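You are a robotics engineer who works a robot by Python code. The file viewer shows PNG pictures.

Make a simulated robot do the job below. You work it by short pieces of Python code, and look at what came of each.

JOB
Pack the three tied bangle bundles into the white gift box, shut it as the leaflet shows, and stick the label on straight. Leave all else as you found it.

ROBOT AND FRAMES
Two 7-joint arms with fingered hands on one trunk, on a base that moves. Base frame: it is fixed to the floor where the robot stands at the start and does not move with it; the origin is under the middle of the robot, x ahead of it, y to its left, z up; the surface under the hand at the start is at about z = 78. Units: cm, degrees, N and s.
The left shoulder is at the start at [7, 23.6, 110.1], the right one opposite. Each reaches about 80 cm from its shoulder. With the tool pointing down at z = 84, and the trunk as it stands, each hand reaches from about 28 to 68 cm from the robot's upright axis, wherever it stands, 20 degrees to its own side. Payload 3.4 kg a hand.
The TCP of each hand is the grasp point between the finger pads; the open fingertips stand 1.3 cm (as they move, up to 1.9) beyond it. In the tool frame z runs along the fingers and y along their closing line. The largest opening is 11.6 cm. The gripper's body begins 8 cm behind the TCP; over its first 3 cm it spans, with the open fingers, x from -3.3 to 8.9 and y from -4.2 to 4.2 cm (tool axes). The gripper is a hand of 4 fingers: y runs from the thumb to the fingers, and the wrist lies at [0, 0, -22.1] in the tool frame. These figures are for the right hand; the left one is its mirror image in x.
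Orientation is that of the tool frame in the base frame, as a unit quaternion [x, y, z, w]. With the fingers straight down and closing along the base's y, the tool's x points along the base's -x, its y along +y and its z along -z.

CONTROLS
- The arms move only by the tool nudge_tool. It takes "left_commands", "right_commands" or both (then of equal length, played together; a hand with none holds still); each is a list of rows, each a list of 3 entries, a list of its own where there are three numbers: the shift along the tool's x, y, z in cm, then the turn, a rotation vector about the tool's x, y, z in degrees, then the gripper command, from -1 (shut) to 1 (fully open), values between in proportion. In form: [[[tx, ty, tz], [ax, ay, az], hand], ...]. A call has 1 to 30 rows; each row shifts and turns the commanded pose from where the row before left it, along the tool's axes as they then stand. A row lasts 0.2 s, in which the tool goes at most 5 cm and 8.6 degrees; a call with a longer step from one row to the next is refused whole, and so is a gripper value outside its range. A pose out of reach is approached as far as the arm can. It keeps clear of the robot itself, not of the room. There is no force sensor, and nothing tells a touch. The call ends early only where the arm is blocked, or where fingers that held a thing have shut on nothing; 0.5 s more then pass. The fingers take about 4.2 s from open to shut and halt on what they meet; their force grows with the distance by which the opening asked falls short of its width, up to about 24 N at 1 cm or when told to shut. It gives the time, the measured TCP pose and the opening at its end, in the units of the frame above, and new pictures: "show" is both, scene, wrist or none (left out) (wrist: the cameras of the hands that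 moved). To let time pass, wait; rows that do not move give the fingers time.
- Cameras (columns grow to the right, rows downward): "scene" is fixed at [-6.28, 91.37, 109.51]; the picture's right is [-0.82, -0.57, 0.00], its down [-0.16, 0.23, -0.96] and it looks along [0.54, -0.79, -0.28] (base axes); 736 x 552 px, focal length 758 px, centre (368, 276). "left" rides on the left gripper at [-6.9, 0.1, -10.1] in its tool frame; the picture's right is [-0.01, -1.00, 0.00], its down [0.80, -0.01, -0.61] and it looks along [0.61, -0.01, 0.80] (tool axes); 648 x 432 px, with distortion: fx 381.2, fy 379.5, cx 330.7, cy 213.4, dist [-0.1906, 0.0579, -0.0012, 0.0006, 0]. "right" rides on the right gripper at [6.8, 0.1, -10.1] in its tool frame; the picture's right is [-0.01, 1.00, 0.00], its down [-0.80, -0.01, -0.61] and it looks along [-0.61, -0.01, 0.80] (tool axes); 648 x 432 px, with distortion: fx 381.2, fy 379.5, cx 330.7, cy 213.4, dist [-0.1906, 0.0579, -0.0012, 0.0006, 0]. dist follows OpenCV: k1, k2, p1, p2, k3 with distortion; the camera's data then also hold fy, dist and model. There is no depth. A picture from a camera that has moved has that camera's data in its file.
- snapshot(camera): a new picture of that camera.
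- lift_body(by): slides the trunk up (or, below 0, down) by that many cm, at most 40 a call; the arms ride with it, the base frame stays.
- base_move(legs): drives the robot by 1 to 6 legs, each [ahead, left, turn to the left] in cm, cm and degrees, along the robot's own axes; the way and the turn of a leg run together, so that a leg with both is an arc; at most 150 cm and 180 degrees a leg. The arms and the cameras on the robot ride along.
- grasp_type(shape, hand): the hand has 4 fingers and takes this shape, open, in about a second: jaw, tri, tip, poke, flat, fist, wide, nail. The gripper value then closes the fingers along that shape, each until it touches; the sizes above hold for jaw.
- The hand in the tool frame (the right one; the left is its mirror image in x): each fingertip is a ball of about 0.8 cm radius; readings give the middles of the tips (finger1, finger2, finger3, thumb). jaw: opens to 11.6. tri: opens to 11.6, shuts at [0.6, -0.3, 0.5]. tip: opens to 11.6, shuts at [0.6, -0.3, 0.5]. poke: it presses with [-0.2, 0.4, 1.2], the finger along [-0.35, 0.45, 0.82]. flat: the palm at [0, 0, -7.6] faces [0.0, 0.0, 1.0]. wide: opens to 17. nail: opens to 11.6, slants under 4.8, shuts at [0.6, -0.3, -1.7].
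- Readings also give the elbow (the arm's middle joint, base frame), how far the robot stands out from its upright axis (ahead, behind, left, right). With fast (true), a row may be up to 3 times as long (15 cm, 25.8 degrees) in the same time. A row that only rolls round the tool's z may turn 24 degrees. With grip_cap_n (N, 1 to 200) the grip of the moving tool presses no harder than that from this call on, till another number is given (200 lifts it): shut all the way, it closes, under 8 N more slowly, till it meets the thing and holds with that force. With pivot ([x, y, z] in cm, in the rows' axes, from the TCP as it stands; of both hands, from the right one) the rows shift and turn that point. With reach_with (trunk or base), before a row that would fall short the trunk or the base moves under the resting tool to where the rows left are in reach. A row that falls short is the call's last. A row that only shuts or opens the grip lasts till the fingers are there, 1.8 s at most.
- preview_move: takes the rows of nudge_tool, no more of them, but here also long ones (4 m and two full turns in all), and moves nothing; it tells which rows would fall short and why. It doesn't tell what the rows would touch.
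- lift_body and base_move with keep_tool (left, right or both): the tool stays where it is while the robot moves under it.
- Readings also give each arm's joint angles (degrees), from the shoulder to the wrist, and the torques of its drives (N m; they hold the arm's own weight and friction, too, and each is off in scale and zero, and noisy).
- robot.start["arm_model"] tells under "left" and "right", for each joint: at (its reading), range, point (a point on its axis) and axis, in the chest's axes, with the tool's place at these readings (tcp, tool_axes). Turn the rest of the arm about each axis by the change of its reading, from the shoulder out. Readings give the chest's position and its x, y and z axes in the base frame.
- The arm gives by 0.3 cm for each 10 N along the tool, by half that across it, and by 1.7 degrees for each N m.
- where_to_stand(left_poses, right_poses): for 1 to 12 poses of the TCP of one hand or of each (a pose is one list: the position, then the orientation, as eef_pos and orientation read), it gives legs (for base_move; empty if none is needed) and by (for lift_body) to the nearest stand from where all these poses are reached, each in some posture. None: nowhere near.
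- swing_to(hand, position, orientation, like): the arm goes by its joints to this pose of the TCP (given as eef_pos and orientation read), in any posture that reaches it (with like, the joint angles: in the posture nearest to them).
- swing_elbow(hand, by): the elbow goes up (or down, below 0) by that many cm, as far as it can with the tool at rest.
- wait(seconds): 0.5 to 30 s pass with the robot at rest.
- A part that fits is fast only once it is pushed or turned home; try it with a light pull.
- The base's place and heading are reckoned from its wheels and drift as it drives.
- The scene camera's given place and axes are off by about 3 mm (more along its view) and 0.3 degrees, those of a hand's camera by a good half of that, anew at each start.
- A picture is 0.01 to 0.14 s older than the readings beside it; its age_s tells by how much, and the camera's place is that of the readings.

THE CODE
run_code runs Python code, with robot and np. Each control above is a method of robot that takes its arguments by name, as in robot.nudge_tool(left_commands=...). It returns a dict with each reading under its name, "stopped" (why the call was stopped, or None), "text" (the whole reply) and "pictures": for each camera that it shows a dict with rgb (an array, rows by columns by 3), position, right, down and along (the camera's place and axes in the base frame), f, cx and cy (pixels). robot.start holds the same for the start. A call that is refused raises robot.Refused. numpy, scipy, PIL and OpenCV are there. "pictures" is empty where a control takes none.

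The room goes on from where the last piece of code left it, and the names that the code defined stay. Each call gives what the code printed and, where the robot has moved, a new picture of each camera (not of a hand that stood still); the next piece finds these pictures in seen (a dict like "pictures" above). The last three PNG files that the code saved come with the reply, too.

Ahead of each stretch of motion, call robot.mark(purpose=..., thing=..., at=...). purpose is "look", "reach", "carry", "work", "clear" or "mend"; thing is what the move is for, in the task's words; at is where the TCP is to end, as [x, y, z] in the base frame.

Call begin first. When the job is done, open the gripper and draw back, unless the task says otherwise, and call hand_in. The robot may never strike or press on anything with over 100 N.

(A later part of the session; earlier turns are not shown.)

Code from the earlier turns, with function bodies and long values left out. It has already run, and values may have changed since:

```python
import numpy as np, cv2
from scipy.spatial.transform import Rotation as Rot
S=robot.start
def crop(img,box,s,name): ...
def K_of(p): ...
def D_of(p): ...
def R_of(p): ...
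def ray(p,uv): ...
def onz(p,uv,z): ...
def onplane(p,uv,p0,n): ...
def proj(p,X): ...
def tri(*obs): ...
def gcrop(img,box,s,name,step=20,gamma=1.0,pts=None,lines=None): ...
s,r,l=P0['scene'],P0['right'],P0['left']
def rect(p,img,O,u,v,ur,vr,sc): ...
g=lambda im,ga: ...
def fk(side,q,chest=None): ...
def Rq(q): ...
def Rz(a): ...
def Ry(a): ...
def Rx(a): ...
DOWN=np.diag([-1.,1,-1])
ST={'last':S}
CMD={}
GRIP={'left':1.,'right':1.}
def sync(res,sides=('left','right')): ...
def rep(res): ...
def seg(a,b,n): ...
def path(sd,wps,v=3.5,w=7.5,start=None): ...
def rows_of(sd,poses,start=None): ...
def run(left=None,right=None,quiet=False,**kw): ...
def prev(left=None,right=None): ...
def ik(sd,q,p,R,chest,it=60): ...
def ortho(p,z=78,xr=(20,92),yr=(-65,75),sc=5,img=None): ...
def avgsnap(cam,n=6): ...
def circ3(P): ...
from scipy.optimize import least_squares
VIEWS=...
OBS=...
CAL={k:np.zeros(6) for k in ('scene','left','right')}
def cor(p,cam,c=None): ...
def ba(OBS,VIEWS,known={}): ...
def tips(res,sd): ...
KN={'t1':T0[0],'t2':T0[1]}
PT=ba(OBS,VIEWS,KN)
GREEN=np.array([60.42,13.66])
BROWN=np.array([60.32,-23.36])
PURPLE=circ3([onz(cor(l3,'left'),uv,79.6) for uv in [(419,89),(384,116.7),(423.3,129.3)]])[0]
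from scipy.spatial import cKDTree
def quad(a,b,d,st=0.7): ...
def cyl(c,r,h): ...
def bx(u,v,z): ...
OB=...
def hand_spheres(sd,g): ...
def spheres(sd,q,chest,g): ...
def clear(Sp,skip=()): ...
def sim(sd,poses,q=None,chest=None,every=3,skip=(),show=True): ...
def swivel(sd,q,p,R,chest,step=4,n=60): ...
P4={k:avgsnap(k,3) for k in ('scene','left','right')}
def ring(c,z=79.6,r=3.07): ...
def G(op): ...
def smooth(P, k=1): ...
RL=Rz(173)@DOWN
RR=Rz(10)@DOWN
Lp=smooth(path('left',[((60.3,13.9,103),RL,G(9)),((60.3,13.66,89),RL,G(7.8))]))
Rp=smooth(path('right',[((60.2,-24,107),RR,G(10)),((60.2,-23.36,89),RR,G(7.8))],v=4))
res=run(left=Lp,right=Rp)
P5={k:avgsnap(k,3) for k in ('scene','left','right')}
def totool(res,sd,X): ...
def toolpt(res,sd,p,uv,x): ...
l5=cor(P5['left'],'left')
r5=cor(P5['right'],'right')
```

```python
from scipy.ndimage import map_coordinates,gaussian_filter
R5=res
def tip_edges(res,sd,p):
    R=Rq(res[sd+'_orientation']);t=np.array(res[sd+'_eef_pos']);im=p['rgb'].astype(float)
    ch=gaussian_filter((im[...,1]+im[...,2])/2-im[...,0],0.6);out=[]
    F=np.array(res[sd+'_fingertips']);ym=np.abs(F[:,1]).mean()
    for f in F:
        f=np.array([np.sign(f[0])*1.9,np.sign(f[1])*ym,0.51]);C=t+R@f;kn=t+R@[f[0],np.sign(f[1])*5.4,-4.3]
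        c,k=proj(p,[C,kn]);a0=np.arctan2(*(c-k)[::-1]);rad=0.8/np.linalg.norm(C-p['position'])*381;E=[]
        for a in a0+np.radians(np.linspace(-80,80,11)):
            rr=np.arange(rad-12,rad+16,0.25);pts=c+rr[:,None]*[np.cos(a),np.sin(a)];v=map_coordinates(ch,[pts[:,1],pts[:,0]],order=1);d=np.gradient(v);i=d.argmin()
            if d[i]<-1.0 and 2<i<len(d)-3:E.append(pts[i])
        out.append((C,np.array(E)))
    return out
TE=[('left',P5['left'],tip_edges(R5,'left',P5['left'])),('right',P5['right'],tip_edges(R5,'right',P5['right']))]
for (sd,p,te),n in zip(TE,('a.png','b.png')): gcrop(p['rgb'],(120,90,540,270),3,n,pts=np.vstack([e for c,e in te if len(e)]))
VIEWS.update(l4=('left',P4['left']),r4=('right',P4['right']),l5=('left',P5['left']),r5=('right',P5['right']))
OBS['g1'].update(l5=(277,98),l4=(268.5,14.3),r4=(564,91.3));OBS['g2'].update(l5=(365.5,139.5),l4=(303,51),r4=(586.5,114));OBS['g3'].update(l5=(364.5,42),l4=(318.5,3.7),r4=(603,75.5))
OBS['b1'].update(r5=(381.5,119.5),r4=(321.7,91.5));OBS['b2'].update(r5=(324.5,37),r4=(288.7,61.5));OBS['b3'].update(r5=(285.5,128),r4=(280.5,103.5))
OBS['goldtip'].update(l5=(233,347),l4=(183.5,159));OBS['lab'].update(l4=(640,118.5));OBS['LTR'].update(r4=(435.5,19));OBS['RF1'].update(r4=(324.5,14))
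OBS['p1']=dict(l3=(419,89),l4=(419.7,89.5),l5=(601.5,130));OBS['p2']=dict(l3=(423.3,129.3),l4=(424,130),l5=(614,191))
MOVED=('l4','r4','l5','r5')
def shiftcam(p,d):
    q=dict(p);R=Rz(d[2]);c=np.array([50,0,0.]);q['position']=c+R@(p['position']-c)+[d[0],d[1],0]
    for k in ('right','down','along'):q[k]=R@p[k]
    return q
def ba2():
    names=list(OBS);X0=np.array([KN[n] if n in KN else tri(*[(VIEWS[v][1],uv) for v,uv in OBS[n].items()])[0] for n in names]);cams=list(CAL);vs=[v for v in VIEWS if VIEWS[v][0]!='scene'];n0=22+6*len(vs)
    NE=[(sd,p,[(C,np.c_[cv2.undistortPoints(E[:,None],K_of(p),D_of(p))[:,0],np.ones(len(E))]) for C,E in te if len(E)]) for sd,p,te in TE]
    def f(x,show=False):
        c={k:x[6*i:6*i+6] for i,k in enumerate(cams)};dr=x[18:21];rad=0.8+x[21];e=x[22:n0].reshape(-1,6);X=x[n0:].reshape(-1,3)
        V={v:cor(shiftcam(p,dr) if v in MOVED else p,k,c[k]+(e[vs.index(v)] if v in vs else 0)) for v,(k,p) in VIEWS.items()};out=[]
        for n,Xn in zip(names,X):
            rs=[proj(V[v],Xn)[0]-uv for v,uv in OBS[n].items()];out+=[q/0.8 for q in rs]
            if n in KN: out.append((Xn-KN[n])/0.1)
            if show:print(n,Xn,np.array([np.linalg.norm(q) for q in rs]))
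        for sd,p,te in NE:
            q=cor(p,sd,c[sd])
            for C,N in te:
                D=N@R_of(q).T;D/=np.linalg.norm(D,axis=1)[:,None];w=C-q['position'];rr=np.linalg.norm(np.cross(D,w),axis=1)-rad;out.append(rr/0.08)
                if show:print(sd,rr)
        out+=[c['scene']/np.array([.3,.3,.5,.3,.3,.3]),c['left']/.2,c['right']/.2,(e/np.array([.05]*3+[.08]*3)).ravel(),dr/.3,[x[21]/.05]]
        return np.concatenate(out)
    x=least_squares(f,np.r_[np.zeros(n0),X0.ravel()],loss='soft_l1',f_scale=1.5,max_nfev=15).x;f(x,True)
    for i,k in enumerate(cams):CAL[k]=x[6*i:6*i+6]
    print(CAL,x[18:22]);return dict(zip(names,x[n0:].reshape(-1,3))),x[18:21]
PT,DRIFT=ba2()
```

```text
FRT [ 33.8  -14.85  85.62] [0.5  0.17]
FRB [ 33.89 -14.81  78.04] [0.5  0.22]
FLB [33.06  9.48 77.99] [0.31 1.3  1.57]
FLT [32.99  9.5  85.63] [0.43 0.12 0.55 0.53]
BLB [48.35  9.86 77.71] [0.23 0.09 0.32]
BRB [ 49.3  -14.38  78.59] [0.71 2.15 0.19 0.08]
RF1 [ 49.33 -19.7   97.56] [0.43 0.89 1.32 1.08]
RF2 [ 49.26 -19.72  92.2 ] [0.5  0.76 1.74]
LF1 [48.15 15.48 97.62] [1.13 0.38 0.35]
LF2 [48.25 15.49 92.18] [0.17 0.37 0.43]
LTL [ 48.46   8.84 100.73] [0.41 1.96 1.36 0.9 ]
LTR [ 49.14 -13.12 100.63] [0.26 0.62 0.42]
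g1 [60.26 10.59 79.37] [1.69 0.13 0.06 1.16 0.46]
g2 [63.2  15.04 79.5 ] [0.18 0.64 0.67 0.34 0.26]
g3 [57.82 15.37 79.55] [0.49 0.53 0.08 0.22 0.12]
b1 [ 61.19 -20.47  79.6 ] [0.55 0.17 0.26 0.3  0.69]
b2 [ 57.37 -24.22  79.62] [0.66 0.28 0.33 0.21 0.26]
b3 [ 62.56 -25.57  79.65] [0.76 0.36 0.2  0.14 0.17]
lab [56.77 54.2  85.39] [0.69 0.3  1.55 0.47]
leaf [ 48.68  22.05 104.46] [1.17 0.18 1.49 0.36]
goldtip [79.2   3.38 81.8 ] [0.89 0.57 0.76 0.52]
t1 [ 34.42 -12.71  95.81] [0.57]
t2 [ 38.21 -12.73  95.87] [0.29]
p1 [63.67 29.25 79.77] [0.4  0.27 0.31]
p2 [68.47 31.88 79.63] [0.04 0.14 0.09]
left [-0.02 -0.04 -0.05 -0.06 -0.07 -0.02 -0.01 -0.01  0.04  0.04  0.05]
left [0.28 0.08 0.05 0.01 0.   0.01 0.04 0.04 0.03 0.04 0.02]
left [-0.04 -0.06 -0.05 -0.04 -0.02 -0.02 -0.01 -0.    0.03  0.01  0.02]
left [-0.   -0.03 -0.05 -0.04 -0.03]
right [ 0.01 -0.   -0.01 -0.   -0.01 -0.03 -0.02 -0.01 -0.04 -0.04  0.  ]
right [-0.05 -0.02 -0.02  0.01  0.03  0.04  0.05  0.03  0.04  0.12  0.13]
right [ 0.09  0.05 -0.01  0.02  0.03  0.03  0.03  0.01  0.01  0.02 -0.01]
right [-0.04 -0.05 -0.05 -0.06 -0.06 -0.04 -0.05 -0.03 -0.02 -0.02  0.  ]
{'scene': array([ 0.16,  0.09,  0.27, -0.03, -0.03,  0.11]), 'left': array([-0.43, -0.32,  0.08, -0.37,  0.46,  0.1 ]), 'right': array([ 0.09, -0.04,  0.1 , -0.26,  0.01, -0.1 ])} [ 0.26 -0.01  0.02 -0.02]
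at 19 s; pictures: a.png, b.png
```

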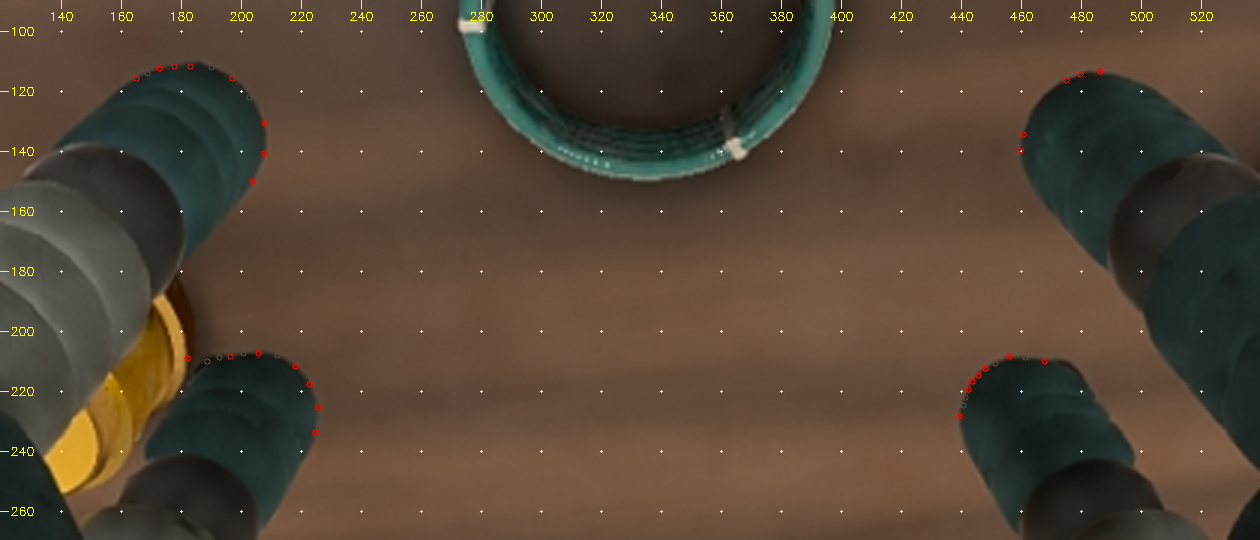

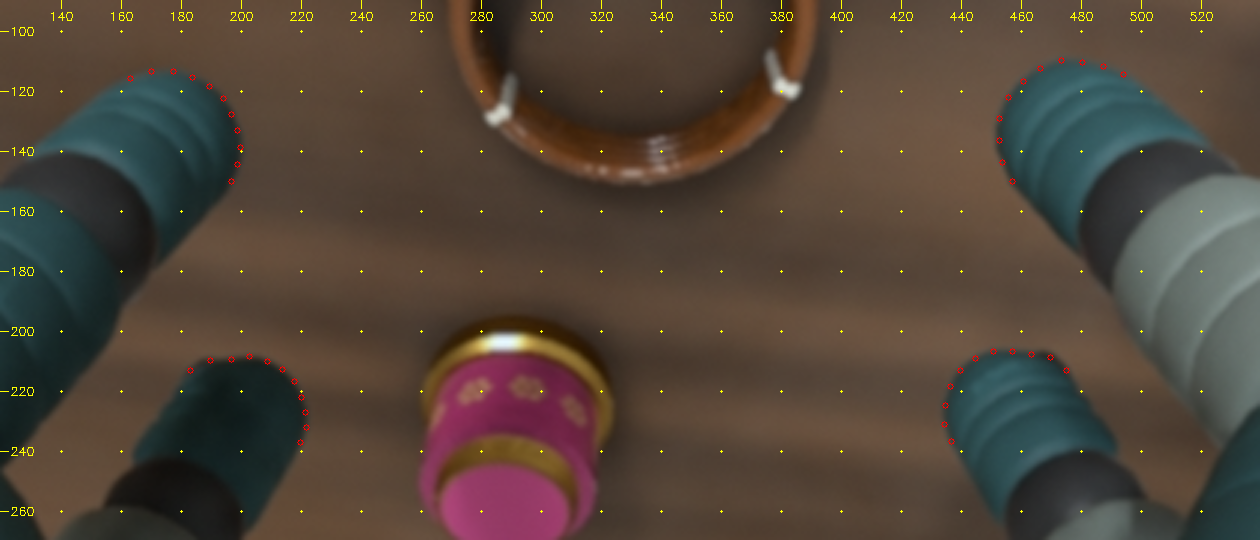

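```python
OFF=np.array([-0.26,0,0.])   # room as seen in the robot's reckoned frame
def scn(p): return cor(shiftcam(p,OFF),'scene')
def look(cams=('scene','left','right'),n=3):
    return {k:(scn(avgsnap(k,n)) if k=='scene' else cor(avgsnap(k,n),k)) for k in cams}
GREEN=np.array([60.16,13.67]);BROWN=np.array([60.11,-23.42]);PURPLE=np.array([66.5,29.35])
BOX=dict(c=np.array([40.87,-2.45,0]),yaw=1.95)
sync(res)
res=run(left=path('left',[((*GREEN,81),RL,None,2.7),((*GREEN,79.6),RL,None,0.8)]),right=path('right',[((*BROWN,81),RR,None,2.7),((*BROWN,79.6),RR,None,0.8)]))
```

```text
t 20.1 stopped None chest [16.1, -0.01, 137.13] base [15.78, 0.08, -0.1]
left [60.31, 13.94, 79.74] err [0.15 0.27 0.14] [ 0.12  0.11 -0.11] open 7.92 q [52.4, 22.4, -100.1, 63.6, -115.0, 54.5, 135.5] elbow [43.65, 31.21, 120.53]
right [60.3, -23.2, 79.48] err [ 0.19  0.22 -0.12] [ 0.02 -0.23 -0.02] open 7.77 q [37.0, 33.9, -73.5, 67.5, -126.4, 60.3, 116.8] elbow [37.93, -36.71, 117.95]
at 20 s; pictures: scene, right, left
```

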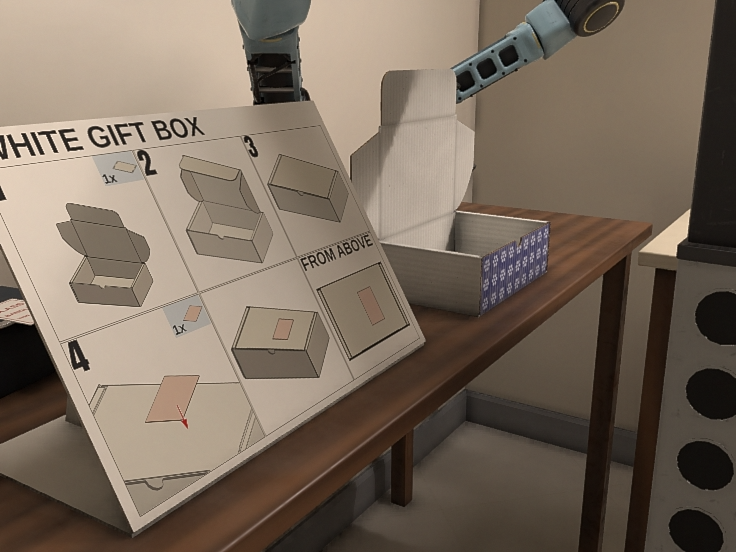

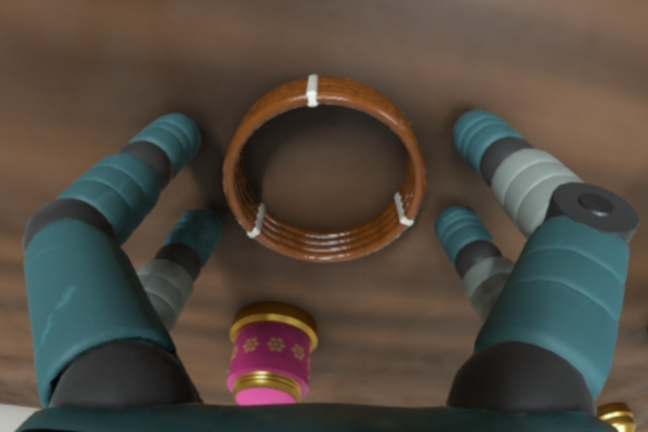

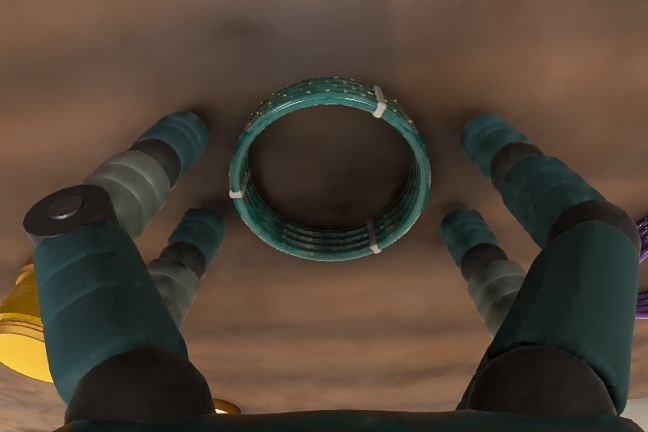

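```python
CMD['left']=(CMD['left'][0]+[0.2,0.23,0.18],CMD['left'][1]);CMD['right']=(CMD['right'][0]+[0.22,0.23,-0.09],CMD['right'][1])
res=run(left=path('left',[((*GREEN,79.58),RL,G(7)),(None,None,-1)]),right=path('right',[((*BROWN,79.55),RR,G(7)),(None,None,-1)]),grip_cap_n=6)
print(res['left_fingertips'],res['right_fingertips'])
```

```text
t 22.1 stopped None chest [16.11, -0.02, 137.13] base [15.78, 0.08, -0.1]
left [60.13, 13.69, 79.49] err [-0.03  0.02 -0.09] [ 0.12  0.11 -0.11] open 4.79 q [52.1, 22.0, -100.2, 63.3, -115.3, 54.3, 135.9] elbow [42.92, 31.19, 120.81]
right [60.01, -23.39, 79.67] err [-0.1   0.03  0.12] [-0.09 -0.24 -0.02] open 4.88 q [36.7, 34.6, -73.5, 68.2, -126.5, 60.3, 117.0] elbow [37.7, -36.73, 118.37]
[[-1.87, 3.22, 0.5], [1.92, 3.5, 0.4], [1.82, -3.21, 0.49], [-1.88, -3.02, 0.42]] [[1.87, 3.32, 0.44], [-1.87, 3.32, 0.45], [-1.9, -3.32, 0.52], [1.88, -3.19, 0.41]]
at 22 s; pictures: scene, right, left
```

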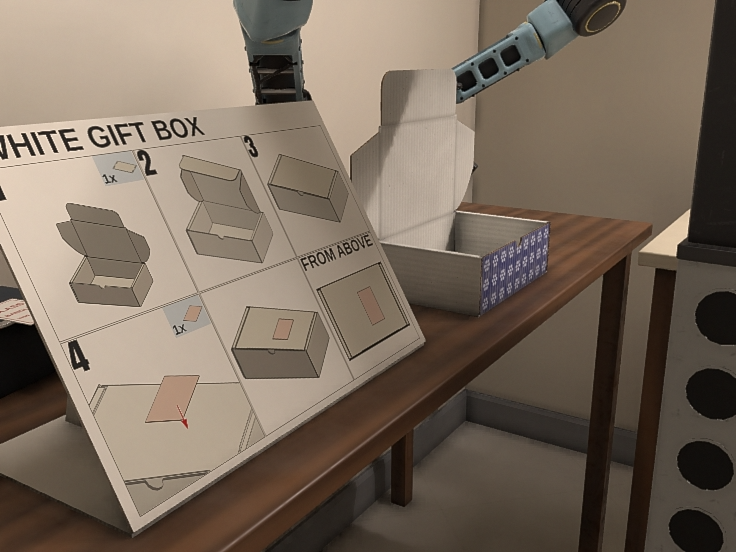

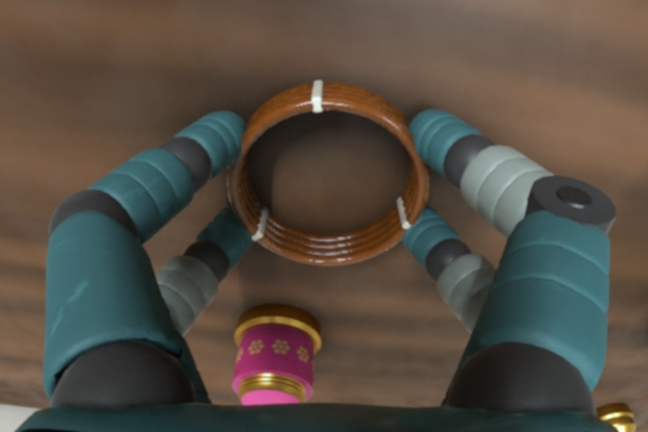

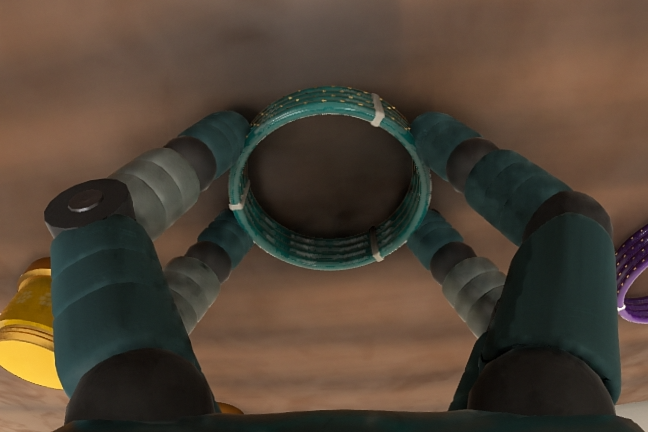

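```python
def hand_spheres(sd,g):
    m=1 if sd=='right' else -1;op=HOLD.get(sd) or 11.6*(g+1)/2;y=0.8+op/2;o=[]
    ky=np.interp(op,[0,4.8,7.8,11.6],[4.0,5.2,5.5,5.2]);kz=np.interp(op,[0,4.8,7.8,11.6],[-3.6,-4.1,-4.25,-4.5])
    for sx in (-1.9,1.9):
        for sy in (-1,1):
            for f,rr in ((0,.8),(.25,.8),(.5,.85),(.75,.9),(1,1.1)): o.append((sx,sy*(y+(ky-y)*f),0.5+(kz-0.5)*f,rr))
            o+=[(sx,sy*(ky+2.8)/2,(kz-7.8)/2,1.15),(sx,sy*2.8,-7.8,1.3),(sx*.7,sy*2.2,-9.7,2.0)]
    o+=[(0,0,-13,3.2),(0,0,-17,3.6),(m*7.3,0,-11,2.0)]
    return np.array(o)
def spheres(sd,q,chest,g):
    t,R,pts,axs=fk(sd,q,chest);h=hand_spheres(sd,g)
    H=np.c_[t+h[:,:3]@R.T,h[:,3]]
    A=[np.r_[pts[3]+(pts[5]-pts[3])*f,4.0 if f<1 else 4.6] for f in np.linspace(0.15,1,8)]+[np.r_[pts[3],6.5]]+[np.r_[pts[1]+(pts[3]-pts[1])*f,5.5] for f in (0.3,0.55,0.8)]
    return H,np.array(A)
TR={k:cKDTree(v+OFF) for k,v in OB.items()}
HOLD={'left':4.8,'right':4.9}
from scipy.interpolate import PchipInterpolator,CubicSpline
def flow(sd,wps,v=3.5,w=7.5,start=None,n=None,ease=True):
    cur=start or (CMD[sd][0],CMD[sd][1],GRIP[sd]);W=[cur]
    for wp in wps:
        W.append((np.array(wp[0],float),wp[1] if wp[1] is not None else W[-1][1],wp[2] if len(wp)>2 and wp[2] is not None else W[-1][2]))
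    d=[max(np.linalg.norm(b[0]-a[0])/v,np.degrees(Rot.from_matrix(a[1].T@b[1]).magnitude())/w,1e-3) for a,b in zip(W[:-1],W[1:])];T=np.r_[0,np.cumsum(d)]
    fp=PchipInterpolator(T,np.array([x[0] for x in W]));from scipy.spatial.transform import Slerp;fr=Slerp(T,Rot.from_matrix([x[1] for x in W]))
    N=n or int(np.ceil(T[-1]+(1.5 if ease else 0)))
    while True:
        sp=np.ones(N)
        if ease and N>3: sp[0]=sp[-1]=0.4;sp[1]=sp[-2]=0.8
        ts=np.minimum(np.cumsum(sp)/sp.sum()*T[-1],T[-1]);out=[(fp(t),fr(t).as_matrix(),float(np.interp(t,T,[x[2] for x in W]))) for t in ts]
        rw=rows_of(sd,out,cur[:2])
        if max(np.linalg.norm(x[0]) for x in rw)<4.9 and max(np.linalg.norm(x[1]) for x in rw)<8.5: return out
        N+=1
RRb=Rz(6)@DOWN;RLb=Rz(178)@DOWN
Rp=flow('right',[((60,-24,83),RR),((57,-28.5,88),RR),((45,-28.5,90),RR),((41,-19,90),RRb),(bx(2.6,-4.2,88.5),RRb)])
Lp=flow('left',[((60.2,13.7,86),RL),((60,14.5,99),RL),((56,15.3,107),RL),((44,15.3,107),RLb),((40.5,13,104),RLb)],n=len(Rp))
sim('left',Lp,every=2);sim('right',Rp,every=2);prev(left=Lp,right=Rp)
```

```text
0 [60.18 13.67 80.94] e0.0 [  53   23 -100   66 -115   56  137] elb [ 44.  32. 121.] hand ('lid', 3.1) arm ('leaflet', 3.6)
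2 [60.2  13.72 87.07] e0.0 [  59   30  -99   81 -115   63  141] elb [ 44.  35. 124.] hand ('lid', 3.1) arm ('leaflet', 7.4)
4 [60.13 14.09 93.96] e0.0 [  65   37  -97   93 -112   71  144] elb [ 44.  38. 127.] hand ('lid', 5.9) arm ('lid', 11.3)
6 [ 59.76  14.65 100.73] e0.0 [  71   42  -93  103 -107   78  146] elb [ 44.  40. 130.] hand ('lid', 7.3) arm ('lid', 15.8)
8 [ 56.33  15.29 106.95] e0.0 [  76   49  -90  116 -102   85  151] elb [ 42.  42. 132.] hand ('lid', 5.8) arm ('lid', 19.6)
10 [ 49.97  15.3  107.  ] e0.0 [  75   54  -92  130 -106   85  163] elb [ 40.  44. 132.] hand ('lid', 2.1) arm ('lid', 18.3)
12 [ 43.18  15.15 106.8 ] e0.0 [  57   57  -79  144 -114   94  172] elb [ 37.  45. 128.] hand ('lid', 3.1) arm ('lid', 18.5)
14 [ 40.5  13.  104. ] e0.0 [  35   49  -70  144 -129  102  172] elb [ 35.  43. 122.] hand ('lid', 4.7) arm ('leaflet', 14.5)
0 [ 60.09 -23.55  81.01] e0.0 [  37   36  -73   70 -126   62  117] elb [ 38. -37. 119.] hand ('lid', 4.5) arm ('lid', 8.1)
2 [ 58.78 -26.81  86.29] e0.0 [  38   48  -71   86 -123   67  119] elb [ 36. -42. 122.] hand ('lid', 6.4) arm ('lid', 11.1)
4 [ 53.89 -28.5   88.92] e0.0 [  34   60  -71  102 -123   67  124] elb [ 33. -46. 124.] hand ('lid', 3.5) arm ('lid', 11.5)
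6 [ 46.2  -28.5   89.95] e0.0 [  27   71  -73  118 -130   64  134] elb [ 29. -49. 127.] hand ('lid', 2.7) arm ('lid', 11.8)
8 [ 42.27 -24.91  90.  ] e0.0 [  24   69  -75  125 -138   66  145] elb [ 28. -48. 126.] hand ('lid', 4.3) arm ('lid', 9.7)
10 [ 41.02 -17.31  89.96] e0.0 [  24   55  -77  126 -145   77  156] elb [ 31. -45. 121.] hand ('box', 3.0) arm ('lid', 5.4)
12 [ 41.96 -10.65  89.21] e0.0 [  25   40  -78  118 -147   84  160] elb [ 33. -39. 117.] hand ('box', 2.2) arm ('lid', 3.2)
14 [43.61 -6.56 88.5 ] e0.0 [  27   31  -79  110 -147   86  160] elb [ 35. -35. 115.] hand ('lid', 1.3) arm ('lid', 1.3)
left left hand would fall short: row 14 (row 14: joint 4, 7 at its end (1 is at the shoulder); short by 1.9 cm and 0.0 degrees; the last pose is in reach with the trunk moved by 5.0 cm; with reach_with the robot looks for a place from which the rows are in reach)
left fingertips at the last pose, as now bent (base frame): [[38.5, 9.7, 103.4], [42.2, 9.4, 103.5], [42.5, 16.1, 103.4], [38.7, 16.0, 103.5]]
right every row is in reach
right fingertips at the last pose, as now bent (base frame): [[41.2, -3.5, 88.1], [45.0, -3.1, 88.1], [45.7, -9.7, 88.0], [41.9, -10.0, 88.1]]
at 22 s; pictures: scene
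```

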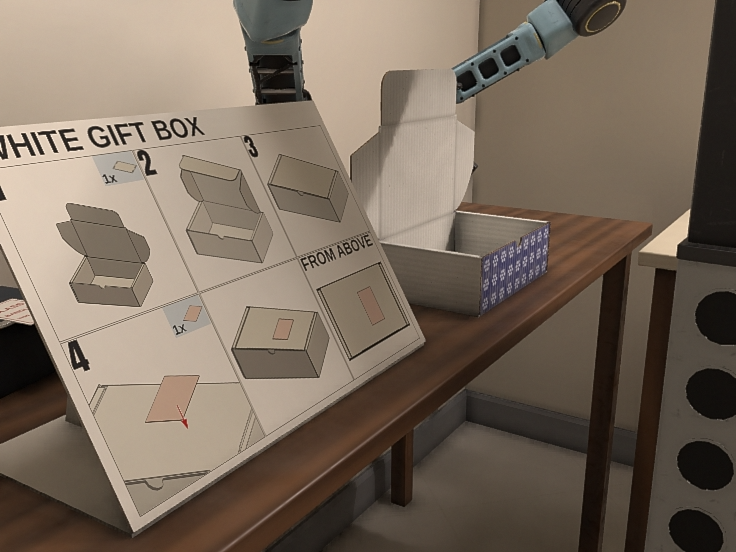

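```python
Lp=flow('left',[((60.2,13.7,86),RL),((60,14.5,99),RL),((57,15.4,106),RL),((52,15.6,107),Rz(168)@DOWN)],n=len(Rp))
robot.mark(purpose='carry',thing='brown tied bangle bundle into the white gift box',at=[44.3,-6.5,79.9])
res=run(left=Lp,right=Rp)
def boxlines():
    L=[[bx(-7.65,-12.15,85.65),bx(7.65,-12.15,85.65),bx(7.65,12.15,85.65),bx(-7.65,12.15,85.65),bx(-7.65,-12.15,85.65)],
       [bx(-7.4,-11.15,85.65),bx(7.4,-11.15,85.65),bx(7.4,11.15,85.65),bx(-7.4,11.15,85.65),bx(-7.4,-11.15,85.65)],
       [bx(-7.4,-11.15,78.25),bx(7.4,-11.15,78.25),bx(7.4,11.15,78.25),bx(-7.4,11.15,78.25),bx(-7.4,-11.15,78.25)]]
    return L
def dens(L,n=12): return np.vstack([np.linspace(a,b,n) for a,b in zip(L[:-1],L[1:])])
def plines(p,Ls):
    out=[]
    for L in Ls:
        X=dens(np.array(L));Xc=(X-p['position'])@R_of(p);ok=(Xc[:,2]>1)&(np.hypot(Xc[:,0],Xc[:,1])<1.4*Xc[:,2]);uv=proj(p,X)
        out+=[uv[i:i+2] for i in range(len(X)-1) if ok[i] and ok[i+1]]
    return out
P6=look()
gcrop(P6['right']['rgb'],(0,0,648,432),2,'a.png',step=40,lines=plines(P6['right'],boxlines()))
gcrop(P6['scene']['rgb'],(300,0,620,330),3,'b.png',lines=plines(P6['scene'],boxlines()[:1]))
```

```text
t 26.6 stopped None chest [16.03, 0.18, 137.14] base [15.78, 0.08, -0.1]
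left [51.97, 15.61, 107.02] err [-0.03  0.01  0.02] [ 0.22 -0.14  0.18] open 4.8 q [76.1, 53.5, -91.4, 126.9, -104.4, 85.0, 152.5] elbow [40.62, 44.01, 132.56]
right [43.52, -6.59, 88.46] err [-0.09 -0.03 -0.04] [-0.13  0.22 -0.04] open 4.88 q [28.5, 31.5, -80.2, 110.7, -146.6, 85.3, 161.0] elbow [34.98, -35.53, 115.66]
at 27 s; pictures: scene, right, left, a.png, b.png
```

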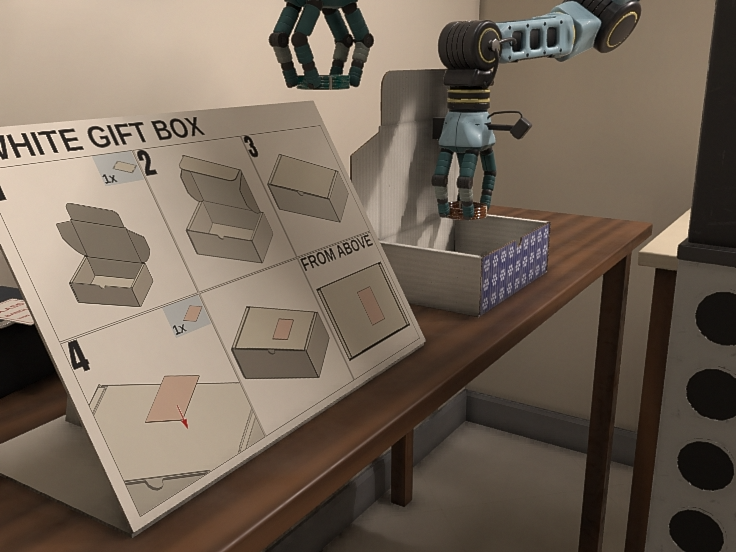

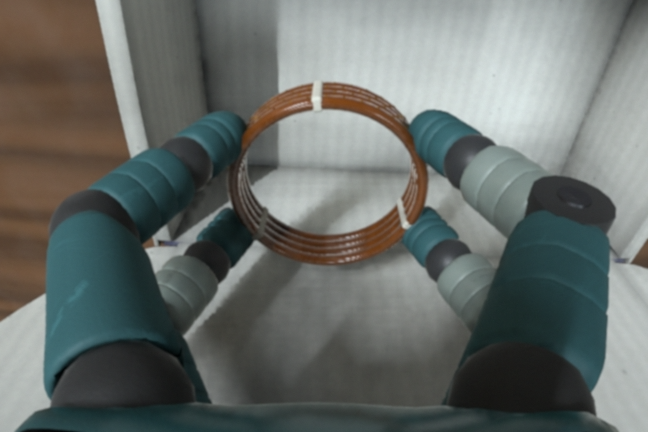

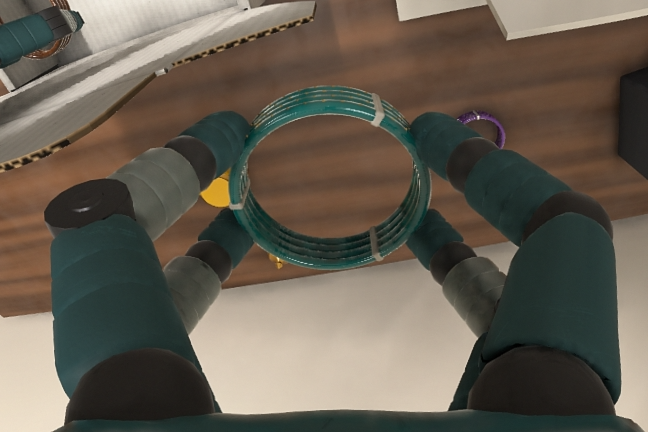

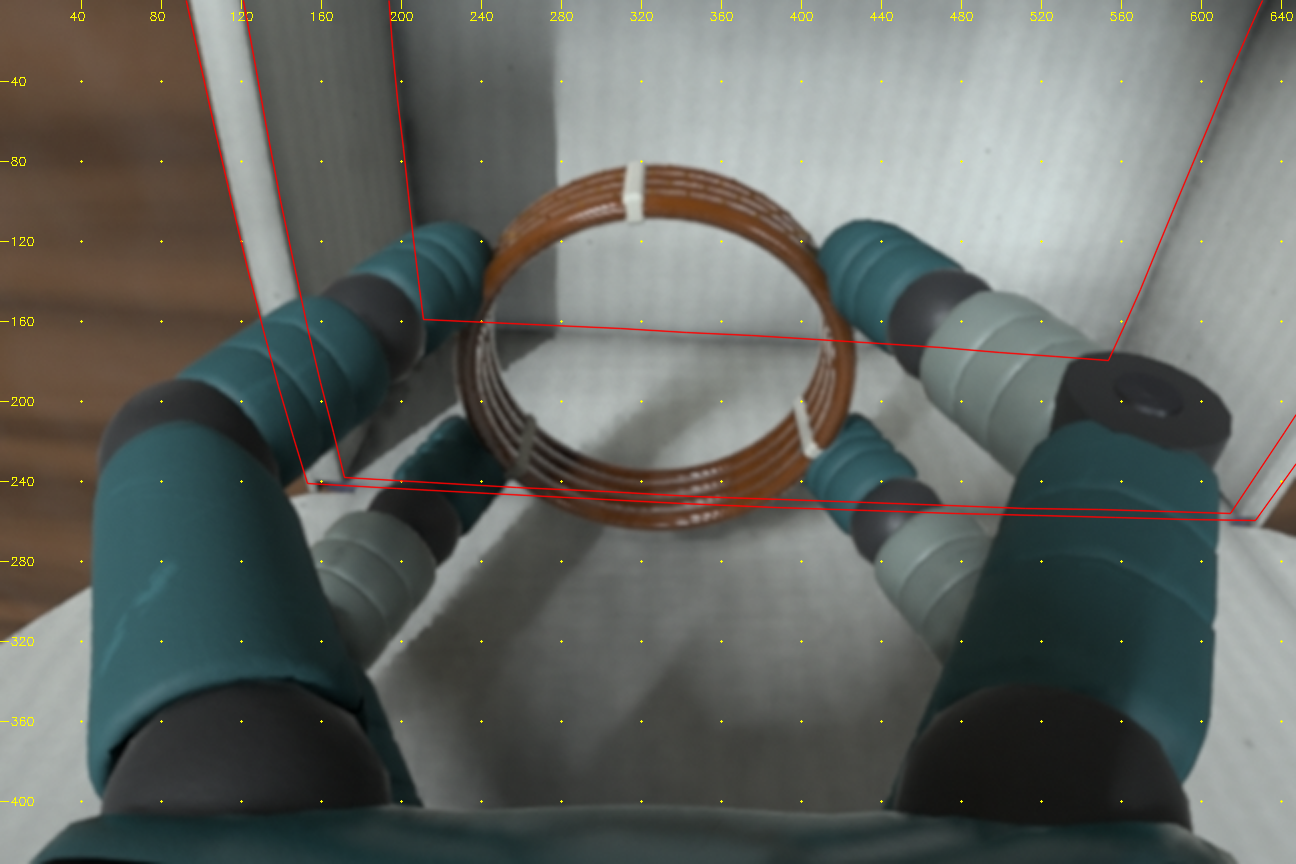

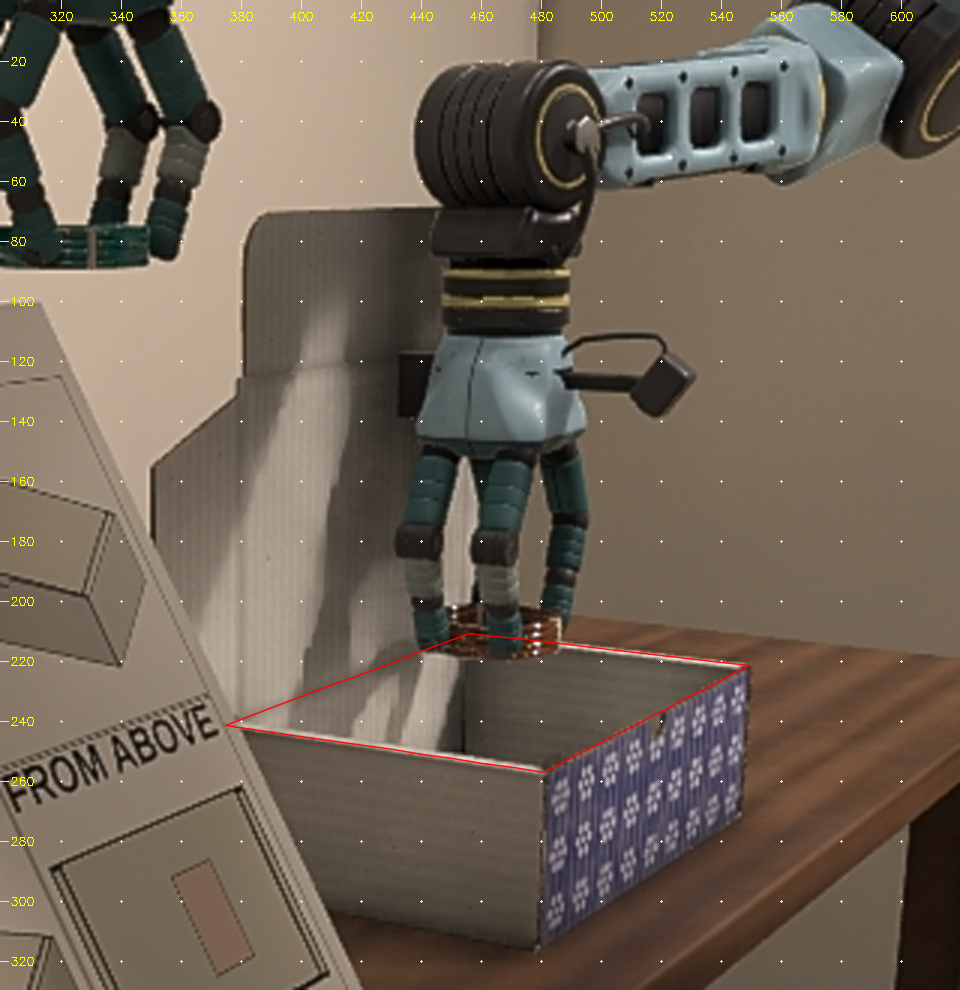

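```python
sc6=P6['scene'];t=np.array(res['right_eef_pos']);R=Rq(res['right_orientation'])
Ls=[[t+R@[x,y,-9.5] for x,y in [(-3.3,-4.2),(-3.3,4.2),(3.3,4.2),(3.3,-4.2)]],[t,t+R@[0,0,-22.1]]]
gcrop(sc6['rgb'],(400,60,550,230),6,'a.png',step=10,gamma=0.55,lines=plines(sc6,Ls))
for y in (0,1.5,3): print([totool(res,'right',onplane(sc6,uv,t+R[:,1]*y,R[:,1])) for uv in [(432.5,117),(432.5,138)]])
print([totool(res,'right',onplane(sc6,uv,t,R[:,1])) for uv in [(531,125),(518,139),(520,111)]])
print(np.abs(sc6['rgb'][60:180,345:395].astype(int)-P4['scene']['rgb'][60:180,345:395]).mean())
```

```text
[array([ -5.29,   0.  , -12.32]), array([-5.24,  0.  , -9.33])]
[array([ -4.63,   1.5 , -12.45]), array([-4.58,  1.5 , -9.5 ])]
[array([ -3.97,   3.  , -12.57]), array([-3.92,  3.  , -9.67])]
[array([  9.27,   0.  , -11.71]), array([ 7.55, -0.  , -9.75]), array([  7.64,  -0.  , -13.52])]
12.056055555555556
at 27 s; pictures: a.png
```

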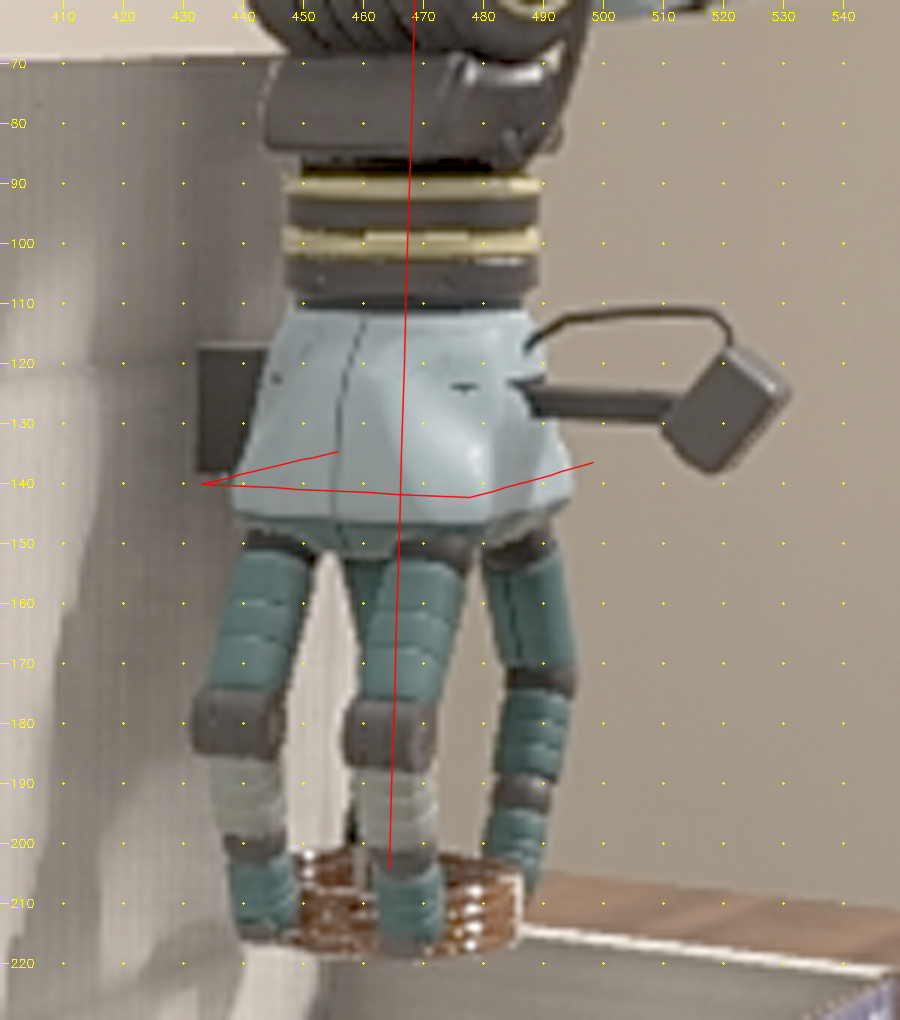

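```python
BOX['c']=np.array([40.92,-2.45,0])
RRp=Ry(-3)@Rz(4)@DOWN
res=run(right=path('right',[(bx(3.3,-4.2,81.5),RRp,None,2.4),(bx(3.4,-4.2,80.3),RRp,None,0.7),(bx(3.4,-4.2,79.92),RRp,None,0.2)]))
robot.mark(purpose='clear',thing='brown tied bangle bundle',at=[48.8,-20,105])
res=run(right=path('right',[(None,None,G(6.2))]));HOLD['right']=None
```

```text
t 28.5 stopped None chest [16.01, 0.19, 137.14] base [15.78, 0.08, -0.1]
left [51.95, 15.61, 107.02] err [-0.05  0.01  0.02] [ 0.1  -0.13  0.18] open 4.8 q [76.0, 53.5, -91.4, 126.9, -104.4, 85.0, 152.5] elbow [40.62, 44.01, 132.56]
right [44.34, -6.59, 80.03] err [-0.12 -0.06  0.11] [-0.23 -0.22 -0.11] open 4.88 q [24.0, 26.0, -82.8, 93.1, -154.9, 71.8, 160.5] elbow [33.8, -33.13, 113.93]
t 29.4 stopped None chest [16.01, 0.19, 137.14] base [15.78, 0.08, -0.1]
left [51.96, 15.62, 107.02] err [-0.04  0.02  0.02] [ 0.1  -0.13  0.18] open 4.8 q [76.1, 53.5, -91.4, 126.9, -104.4, 85.0, 152.5] elbow [40.62, 44.01, 132.56]
right [44.26, -6.64, 79.89] err [-0.2  -0.11 -0.03] [-0.23 -0.22 -0.11] open 6.22 q [24.0, 26.0, -82.8, 92.9, -155.0, 71.7, 160.5] elbow [33.43, -32.96, 113.84]
at 29 s; pictures: scene, right
```

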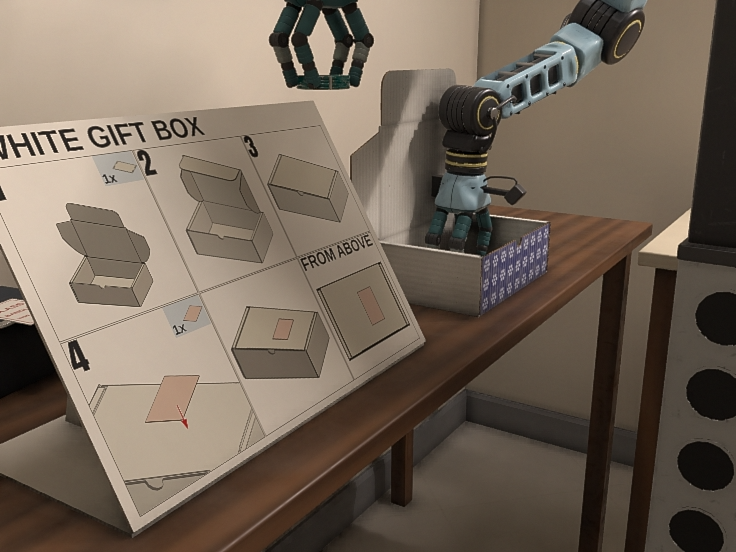

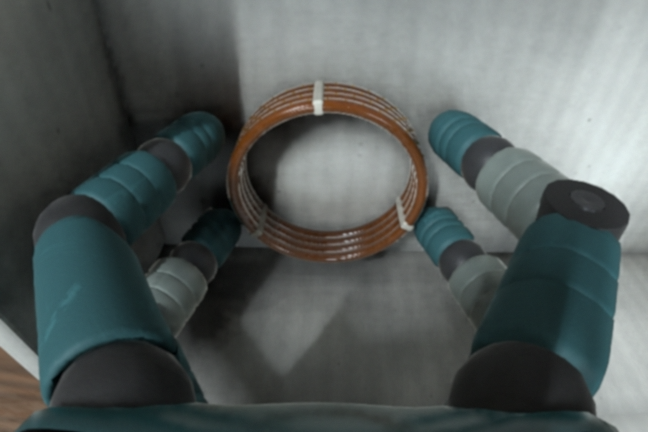

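```python
_hs=hand_spheres
def hand_spheres(sd,g):
    m=1 if sd=='right' else -1
    return np.vstack([_hs(sd,g)[:-1],[(m*7.5,0,-11.6,2.0),(-m*3.0,0,-11,1.7)]])
def both(Lp,Rp,chest=None,qL=None,qR=None):
    n=max(len(Lp),len(Rp));Lp=list(Lp)+[Lp[-1]]*(n-len(Lp));Rp=list(Rp)+[Rp[-1]]*(n-len(Rp));ch=chest or ST['last']['chest position']
    QL=sim('left',Lp,q=qL,chest=ch,show=False);QR=sim('right',Rp,q=qR,chest=ch,show=False);out=[]
    for a,b,ql,qr in zip(Lp,Rp,QL,QR):
        A=np.vstack(spheres('left',ql,ch,a[2]));B=np.vstack(spheres('right',qr,ch,b[2]))
        out.append((np.linalg.norm(A[:,None,:3]-B[None,:,:3],axis=2)-A[:,None,3]-B[None,:,3]).min())
    print('hand-hand',np.round(out,1))
def hold(sd,n): return [(CMD[sd][0],CMD[sd][1],GRIP[sd])]*n
Rp=flow('right',[(bx(3.0,-4.2,84),RRp),(bx(2.0,-5.5,90),Rz(8)@DOWN),((43,-17,97),Rz(25)@DOWN,G(5)),((46,-22,102),Rz(55)@DOWN,G(4)),((49,-22,104),Rz(92)@DOWN,G(3))],w=8.3)
RLp=Ry(-3)@Rz(178)@DOWN
Lp=hold('left',3)+flow('left',[((46,15.4,105),Rz(166)@DOWN),((42.5,13,100),Rz(166)@DOWN),((42.3,6,93),Rz(172)@DOWN),(bx(2.6,4.2,87.5),RLp),(bx(3.3,4.2,81.5),RLp)],v=3.2)
sim('right',Rp,every=2);sim('left',Lp,every=1);both(Lp,Rp);prev(left=Lp,right=Rp)
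```

```text
0 [44.35 -6.53 81.32] e0.0 [  25   27  -82   96 -154   73  160] elb [ 34. -33. 114.] hand ('lid', 0.0) arm ('lid', 0.7)
2 [43.42 -7.08 87.61] e0.0 [  27   33  -80  110 -149   83  160] elb [ 34. -36. 116.] hand ('lid', 0.6) arm ('lid', 1.5)
4 [ 43.04 -10.74  93.  ] e0.0 [  31   42  -78  123 -142   88  153] elb [ 34. -40. 119.] hand ('lid', 1.0) arm ('lid', 5.0)
6 [ 43.   -16.86  96.87] e0.0 [  34   58  -75  134 -134   85  139] elb [ 33. -45. 124.] hand ('lid', 1.6) arm ('lid', 9.0)
8 [ 44.28 -20.51 100.1 ] e0.0 [  39   68  -73  138 -125   83  118] elb [ 31. -48. 128.] hand ('lid', 1.7) arm ('lid', 12.7)
10 [ 46.21 -22.   102.2 ] e0.0 [  43   70  -71  137 -119   83   98] elb [ 31. -48. 129.] hand ('lid', 3.1) arm ('lid', 14.8)
12 [ 47.62 -22.   103.41] e0.0 [  46   69  -71  135 -116   85   80] elb [ 32. -48. 129.] hand ('lid', 4.1) arm ('lid', 15.7)
14 [ 48.76 -22.   103.98] e0.0 [  49   68  -71  133 -114   86   65] elb [ 33. -48. 130.] hand ('lid', 4.7) arm ('lid', 16.2)
15 [ 49. -22. 104.] e0.0 [  49   68  -71  133 -114   86   61] elb [ 33. -48. 130.] hand ('lid', 4.7) arm ('lid', 16.3)
0 [ 52.   15.6 107. ] e0.0 [  76   53  -91  126 -104   85  152] elb [ 41.  44. 133.] hand ('lid', 2.9) arm ('lid', 18.7)
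1 [ 52.   15.6 107. ] e0.0 [  76   53  -91  126 -104   85  152] elb [ 41.  44. 133.] hand ('lid', 2.9) arm ('lid', 18.7)
2 [ 52.   15.6 107. ] e0.0 [  76   53  -91  126 -104   85  152] elb [ 41.  44. 133.] hand ('lid', 2.9) arm ('lid', 18.7)
3 [ 50.59  15.59 106.81] e0.0 [  75   54  -92  129 -105   85  154] elb [ 41.  44. 132.] hand ('leaflet', 2.4) arm ('lid', 18.3)
4 [ 48.06  15.52 106.06] e0.0 [  74   55  -94  134 -108   84  156] elb [ 40.  45. 132.] hand ('lid', 1.7) arm ('lid', 17.4)
5 [ 45.59  15.34 104.71] e0.0 [  72   56  -96  137 -112   83  159] elb [ 39.  45. 131.] hand ('lid', 1.5) arm ('lid', 16.2)
6 [ 43.46  14.35 102.36] e0.0 [  68   54 -100  138 -119   82  164] elb [ 40.  44. 130.] hand ('leaflet', 2.8) arm ('lid', 14.1)
7 [42.49 12.85 99.77] e0.0 [  65   49 -102  136 -124   81  167] elb [ 41.  43. 128.] hand ('lid', 2.0) arm ('lid', 11.6)
8 [42.38 10.86 97.55] e0.0 [  62   43 -103  131 -127   80  171] elb [ 42.  41. 127.] hand ('lid', 1.6) arm ('lid', 9.2)
9 [42.32  8.42 95.38] e0.0 [  53   38  -98  125 -131   83  172] elb [ 41.  38. 123.] hand ('lid', 1.1) arm ('lid', 7.1)
10 [42.3   6.11 93.13] e0.0 [  46   33  -94  119 -136   85  172] elb [ 40.  36. 120.] hand ('lid', 1.1) arm ('lid', 5.3)
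11 [42.62  3.75 90.77] e0.0 [  39   27  -91  112 -142   86  172] elb [ 39.  34. 117.] hand ('lid', 1.1) arm ('lid', 3.6)
12 [43.24  1.95 88.25] e0.0 [  34   23  -88  105 -147   85  172] elb [ 38.  32. 115.] hand ('lid', 0.8) arm ('lid', 2.1)
13 [43.66  1.84 85.39] e0.0 [  33   21  -89   99 -149   80  171] elb [ 37.  31. 115.] hand ('lid', 0.5) arm ('lid', 1.1)
14 [43.95  1.85 82.85] e0.0 [  32   19  -90   93 -150   76  170] elb [ 37.  30. 114.] hand ('lid', 0.2) arm ('lid', 0.8)
15 [44.08  1.86 81.5 ] e0.0 [  31   18  -90   90 -150   74  169] elb [ 37.  30. 114.] hand ('lid', 0.0) arm ('lid', 0.7)
hand-hand [14.2 13.5 13.4 14.  16.4 18.7 18.7 18.6 18.7 18.6 18.2 17.1 15.3 15.6 16.4 16.9]
left every row is in reach
left fingertips at the last pose, as now bent (base frame): [[42.1, -1.4, 80.8], [45.9, -1.8, 81.0], [46.1, 4.9, 81.0], [42.3, 4.9, 80.9]]
right every row is in reach
right fingertips at the last pose, as now bent (base frame): [[45.0, -24.0, 103.6], [44.8, -20.2, 103.5], [52.7, -20.0, 103.5], [52.8, -23.8, 103.6]]
at 29 s; pictures: scene
```

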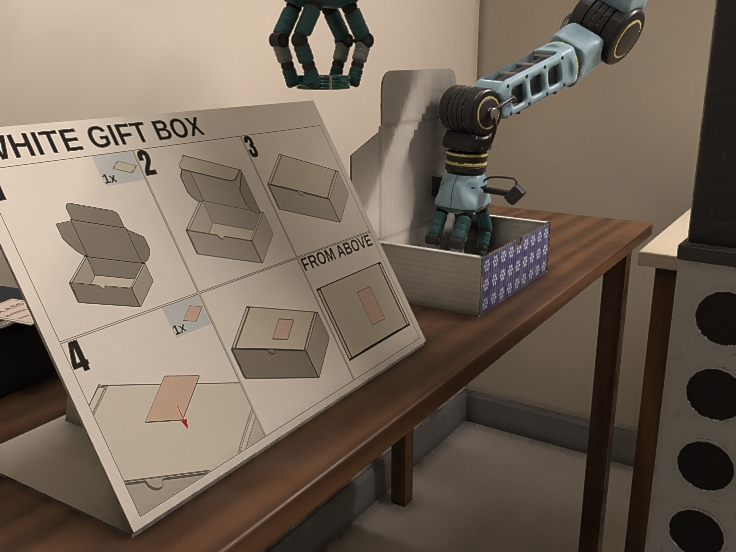

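```python
Rp=flow('right',[(bx(2.9,-4.2,84),RRp),(bx(1.4,-5.5,90),Rz(8)@DOWN),((42.2,-17,97),Rz(25)@DOWN,G(5)),((46,-22,102),Rz(55)@DOWN,G(4)),((49,-22,104),Rz(92)@DOWN,G(3))],w=8.3)
RLp=Ry(-3)@Rz(177)@DOWN
Lp=flow('left',[((45.5,15.5,106.5),Rz(163)@DOWN),((41.8,12.5,100),Rz(158)@DOWN),((41.6,6,93),Rz(166)@DOWN),(bx(2.3,4.2,87.5),RLp),(bx(3.3,4.2,81.5),RLp)],v=3.2)
Lp+=path('left',[(bx(3.35,4.2,80.3),RLp,None,0.7),(bx(3.35,4.2,79.92),RLp,None,0.2)],start=Lp[-1])
sim('left',Lp,every=3);both(Lp,Rp);prev(left=Lp,right=Rp)
robot.mark(purpose='carry',thing='green tied bangle bundle into the white gift box',at=list(bx(3.35,4.2,79.9)))
res=run(left=Lp,right=Rp)
```

```text
0 [ 50.54  15.6  106.98] e0.0 [  76   54  -92  129 -105   85  153] elb [ 41.  44. 133.] hand ('leaflet', 2.5) arm ('lid', 18.4)
3 [ 43.56  14.83 104.76] e0.0 [  71   56  -97  141 -114   84  158] elb [ 39.  45. 131.] hand ('lid', 3.4) arm ('lid', 16.4)
6 [41.67  9.96 97.  ] e0.0 [  62   41 -104  130 -128   80  167] elb [ 42.  40. 126.] hand ('lid', 1.9) arm ('lid', 8.9)
9 [42.17  3.36 90.36] e0.0 [  42   26  -95  112 -141   84  172] elb [ 40.  33. 118.] hand ('lid', 1.6) arm ('lid', 3.8)
12 [43.9   1.84 82.78] e0.0 [  33   19  -91   93 -149   75  170] elb [ 37.  30. 115.] hand ('lid', 0.2) arm ('lid', 0.9)
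15 [44.13  1.86 80.3 ] e0.0 [  32   18  -92   87 -150   71  168] elb [ 37.  29. 114.] hand ('lid', -0.0) arm ('lid', 0.7)
17 [44.13  1.86 79.92] e0.0 [  31   17  -92   86 -150   71  168] elb [ 37.  29. 114.] hand ('lid', 0.0) arm ('lid', 0.7)
hand-hand [13.9 12.5 11.7 12.2 13.4 13.2 13.5 13.8 15.  15.6 14.3 14.4 15.1 16.  16.7 17.  17.  17. ]
left every row is in reach
left fingertips at the last pose, as now bent (base frame): [[42.1, -1.4, 79.2], [45.9, -1.8, 79.4], [46.2, 4.9, 79.4], [42.4, 4.9, 79.3]]
right every row is in reach
right fingertips at the last pose, as now bent (base frame): [[44.9, -24.0, 103.6], [44.8, -20.2, 103.5], [52.7, -20.0, 103.5], [52.7, -23.8, 103.6]]
t 34.5 stopped None chest [15.9, -0.09, 137.15] base [15.78, 0.08, -0.1]
left [44.21, 1.65, 79.92] err [ 0.08 -0.21  0.  ] [-0.19  0.25  0.24] open 4.79 q [31.0, 17.7, -91.4, 86.7, -150.6, 70.7, 168.4] elbow [36.72, 29.01, 114.01]
right [48.84, -22.0, 104.07] err [-0.16  0.    0.07] [ 0.   -0.16 -0.06] open 2.88 q [48.6, 67.7, -70.7, 133.9, -114.4, 86.4, 62.3] elbow [32.85, -47.99, 129.1]
at 35 s; pictures: scene, right, left
```

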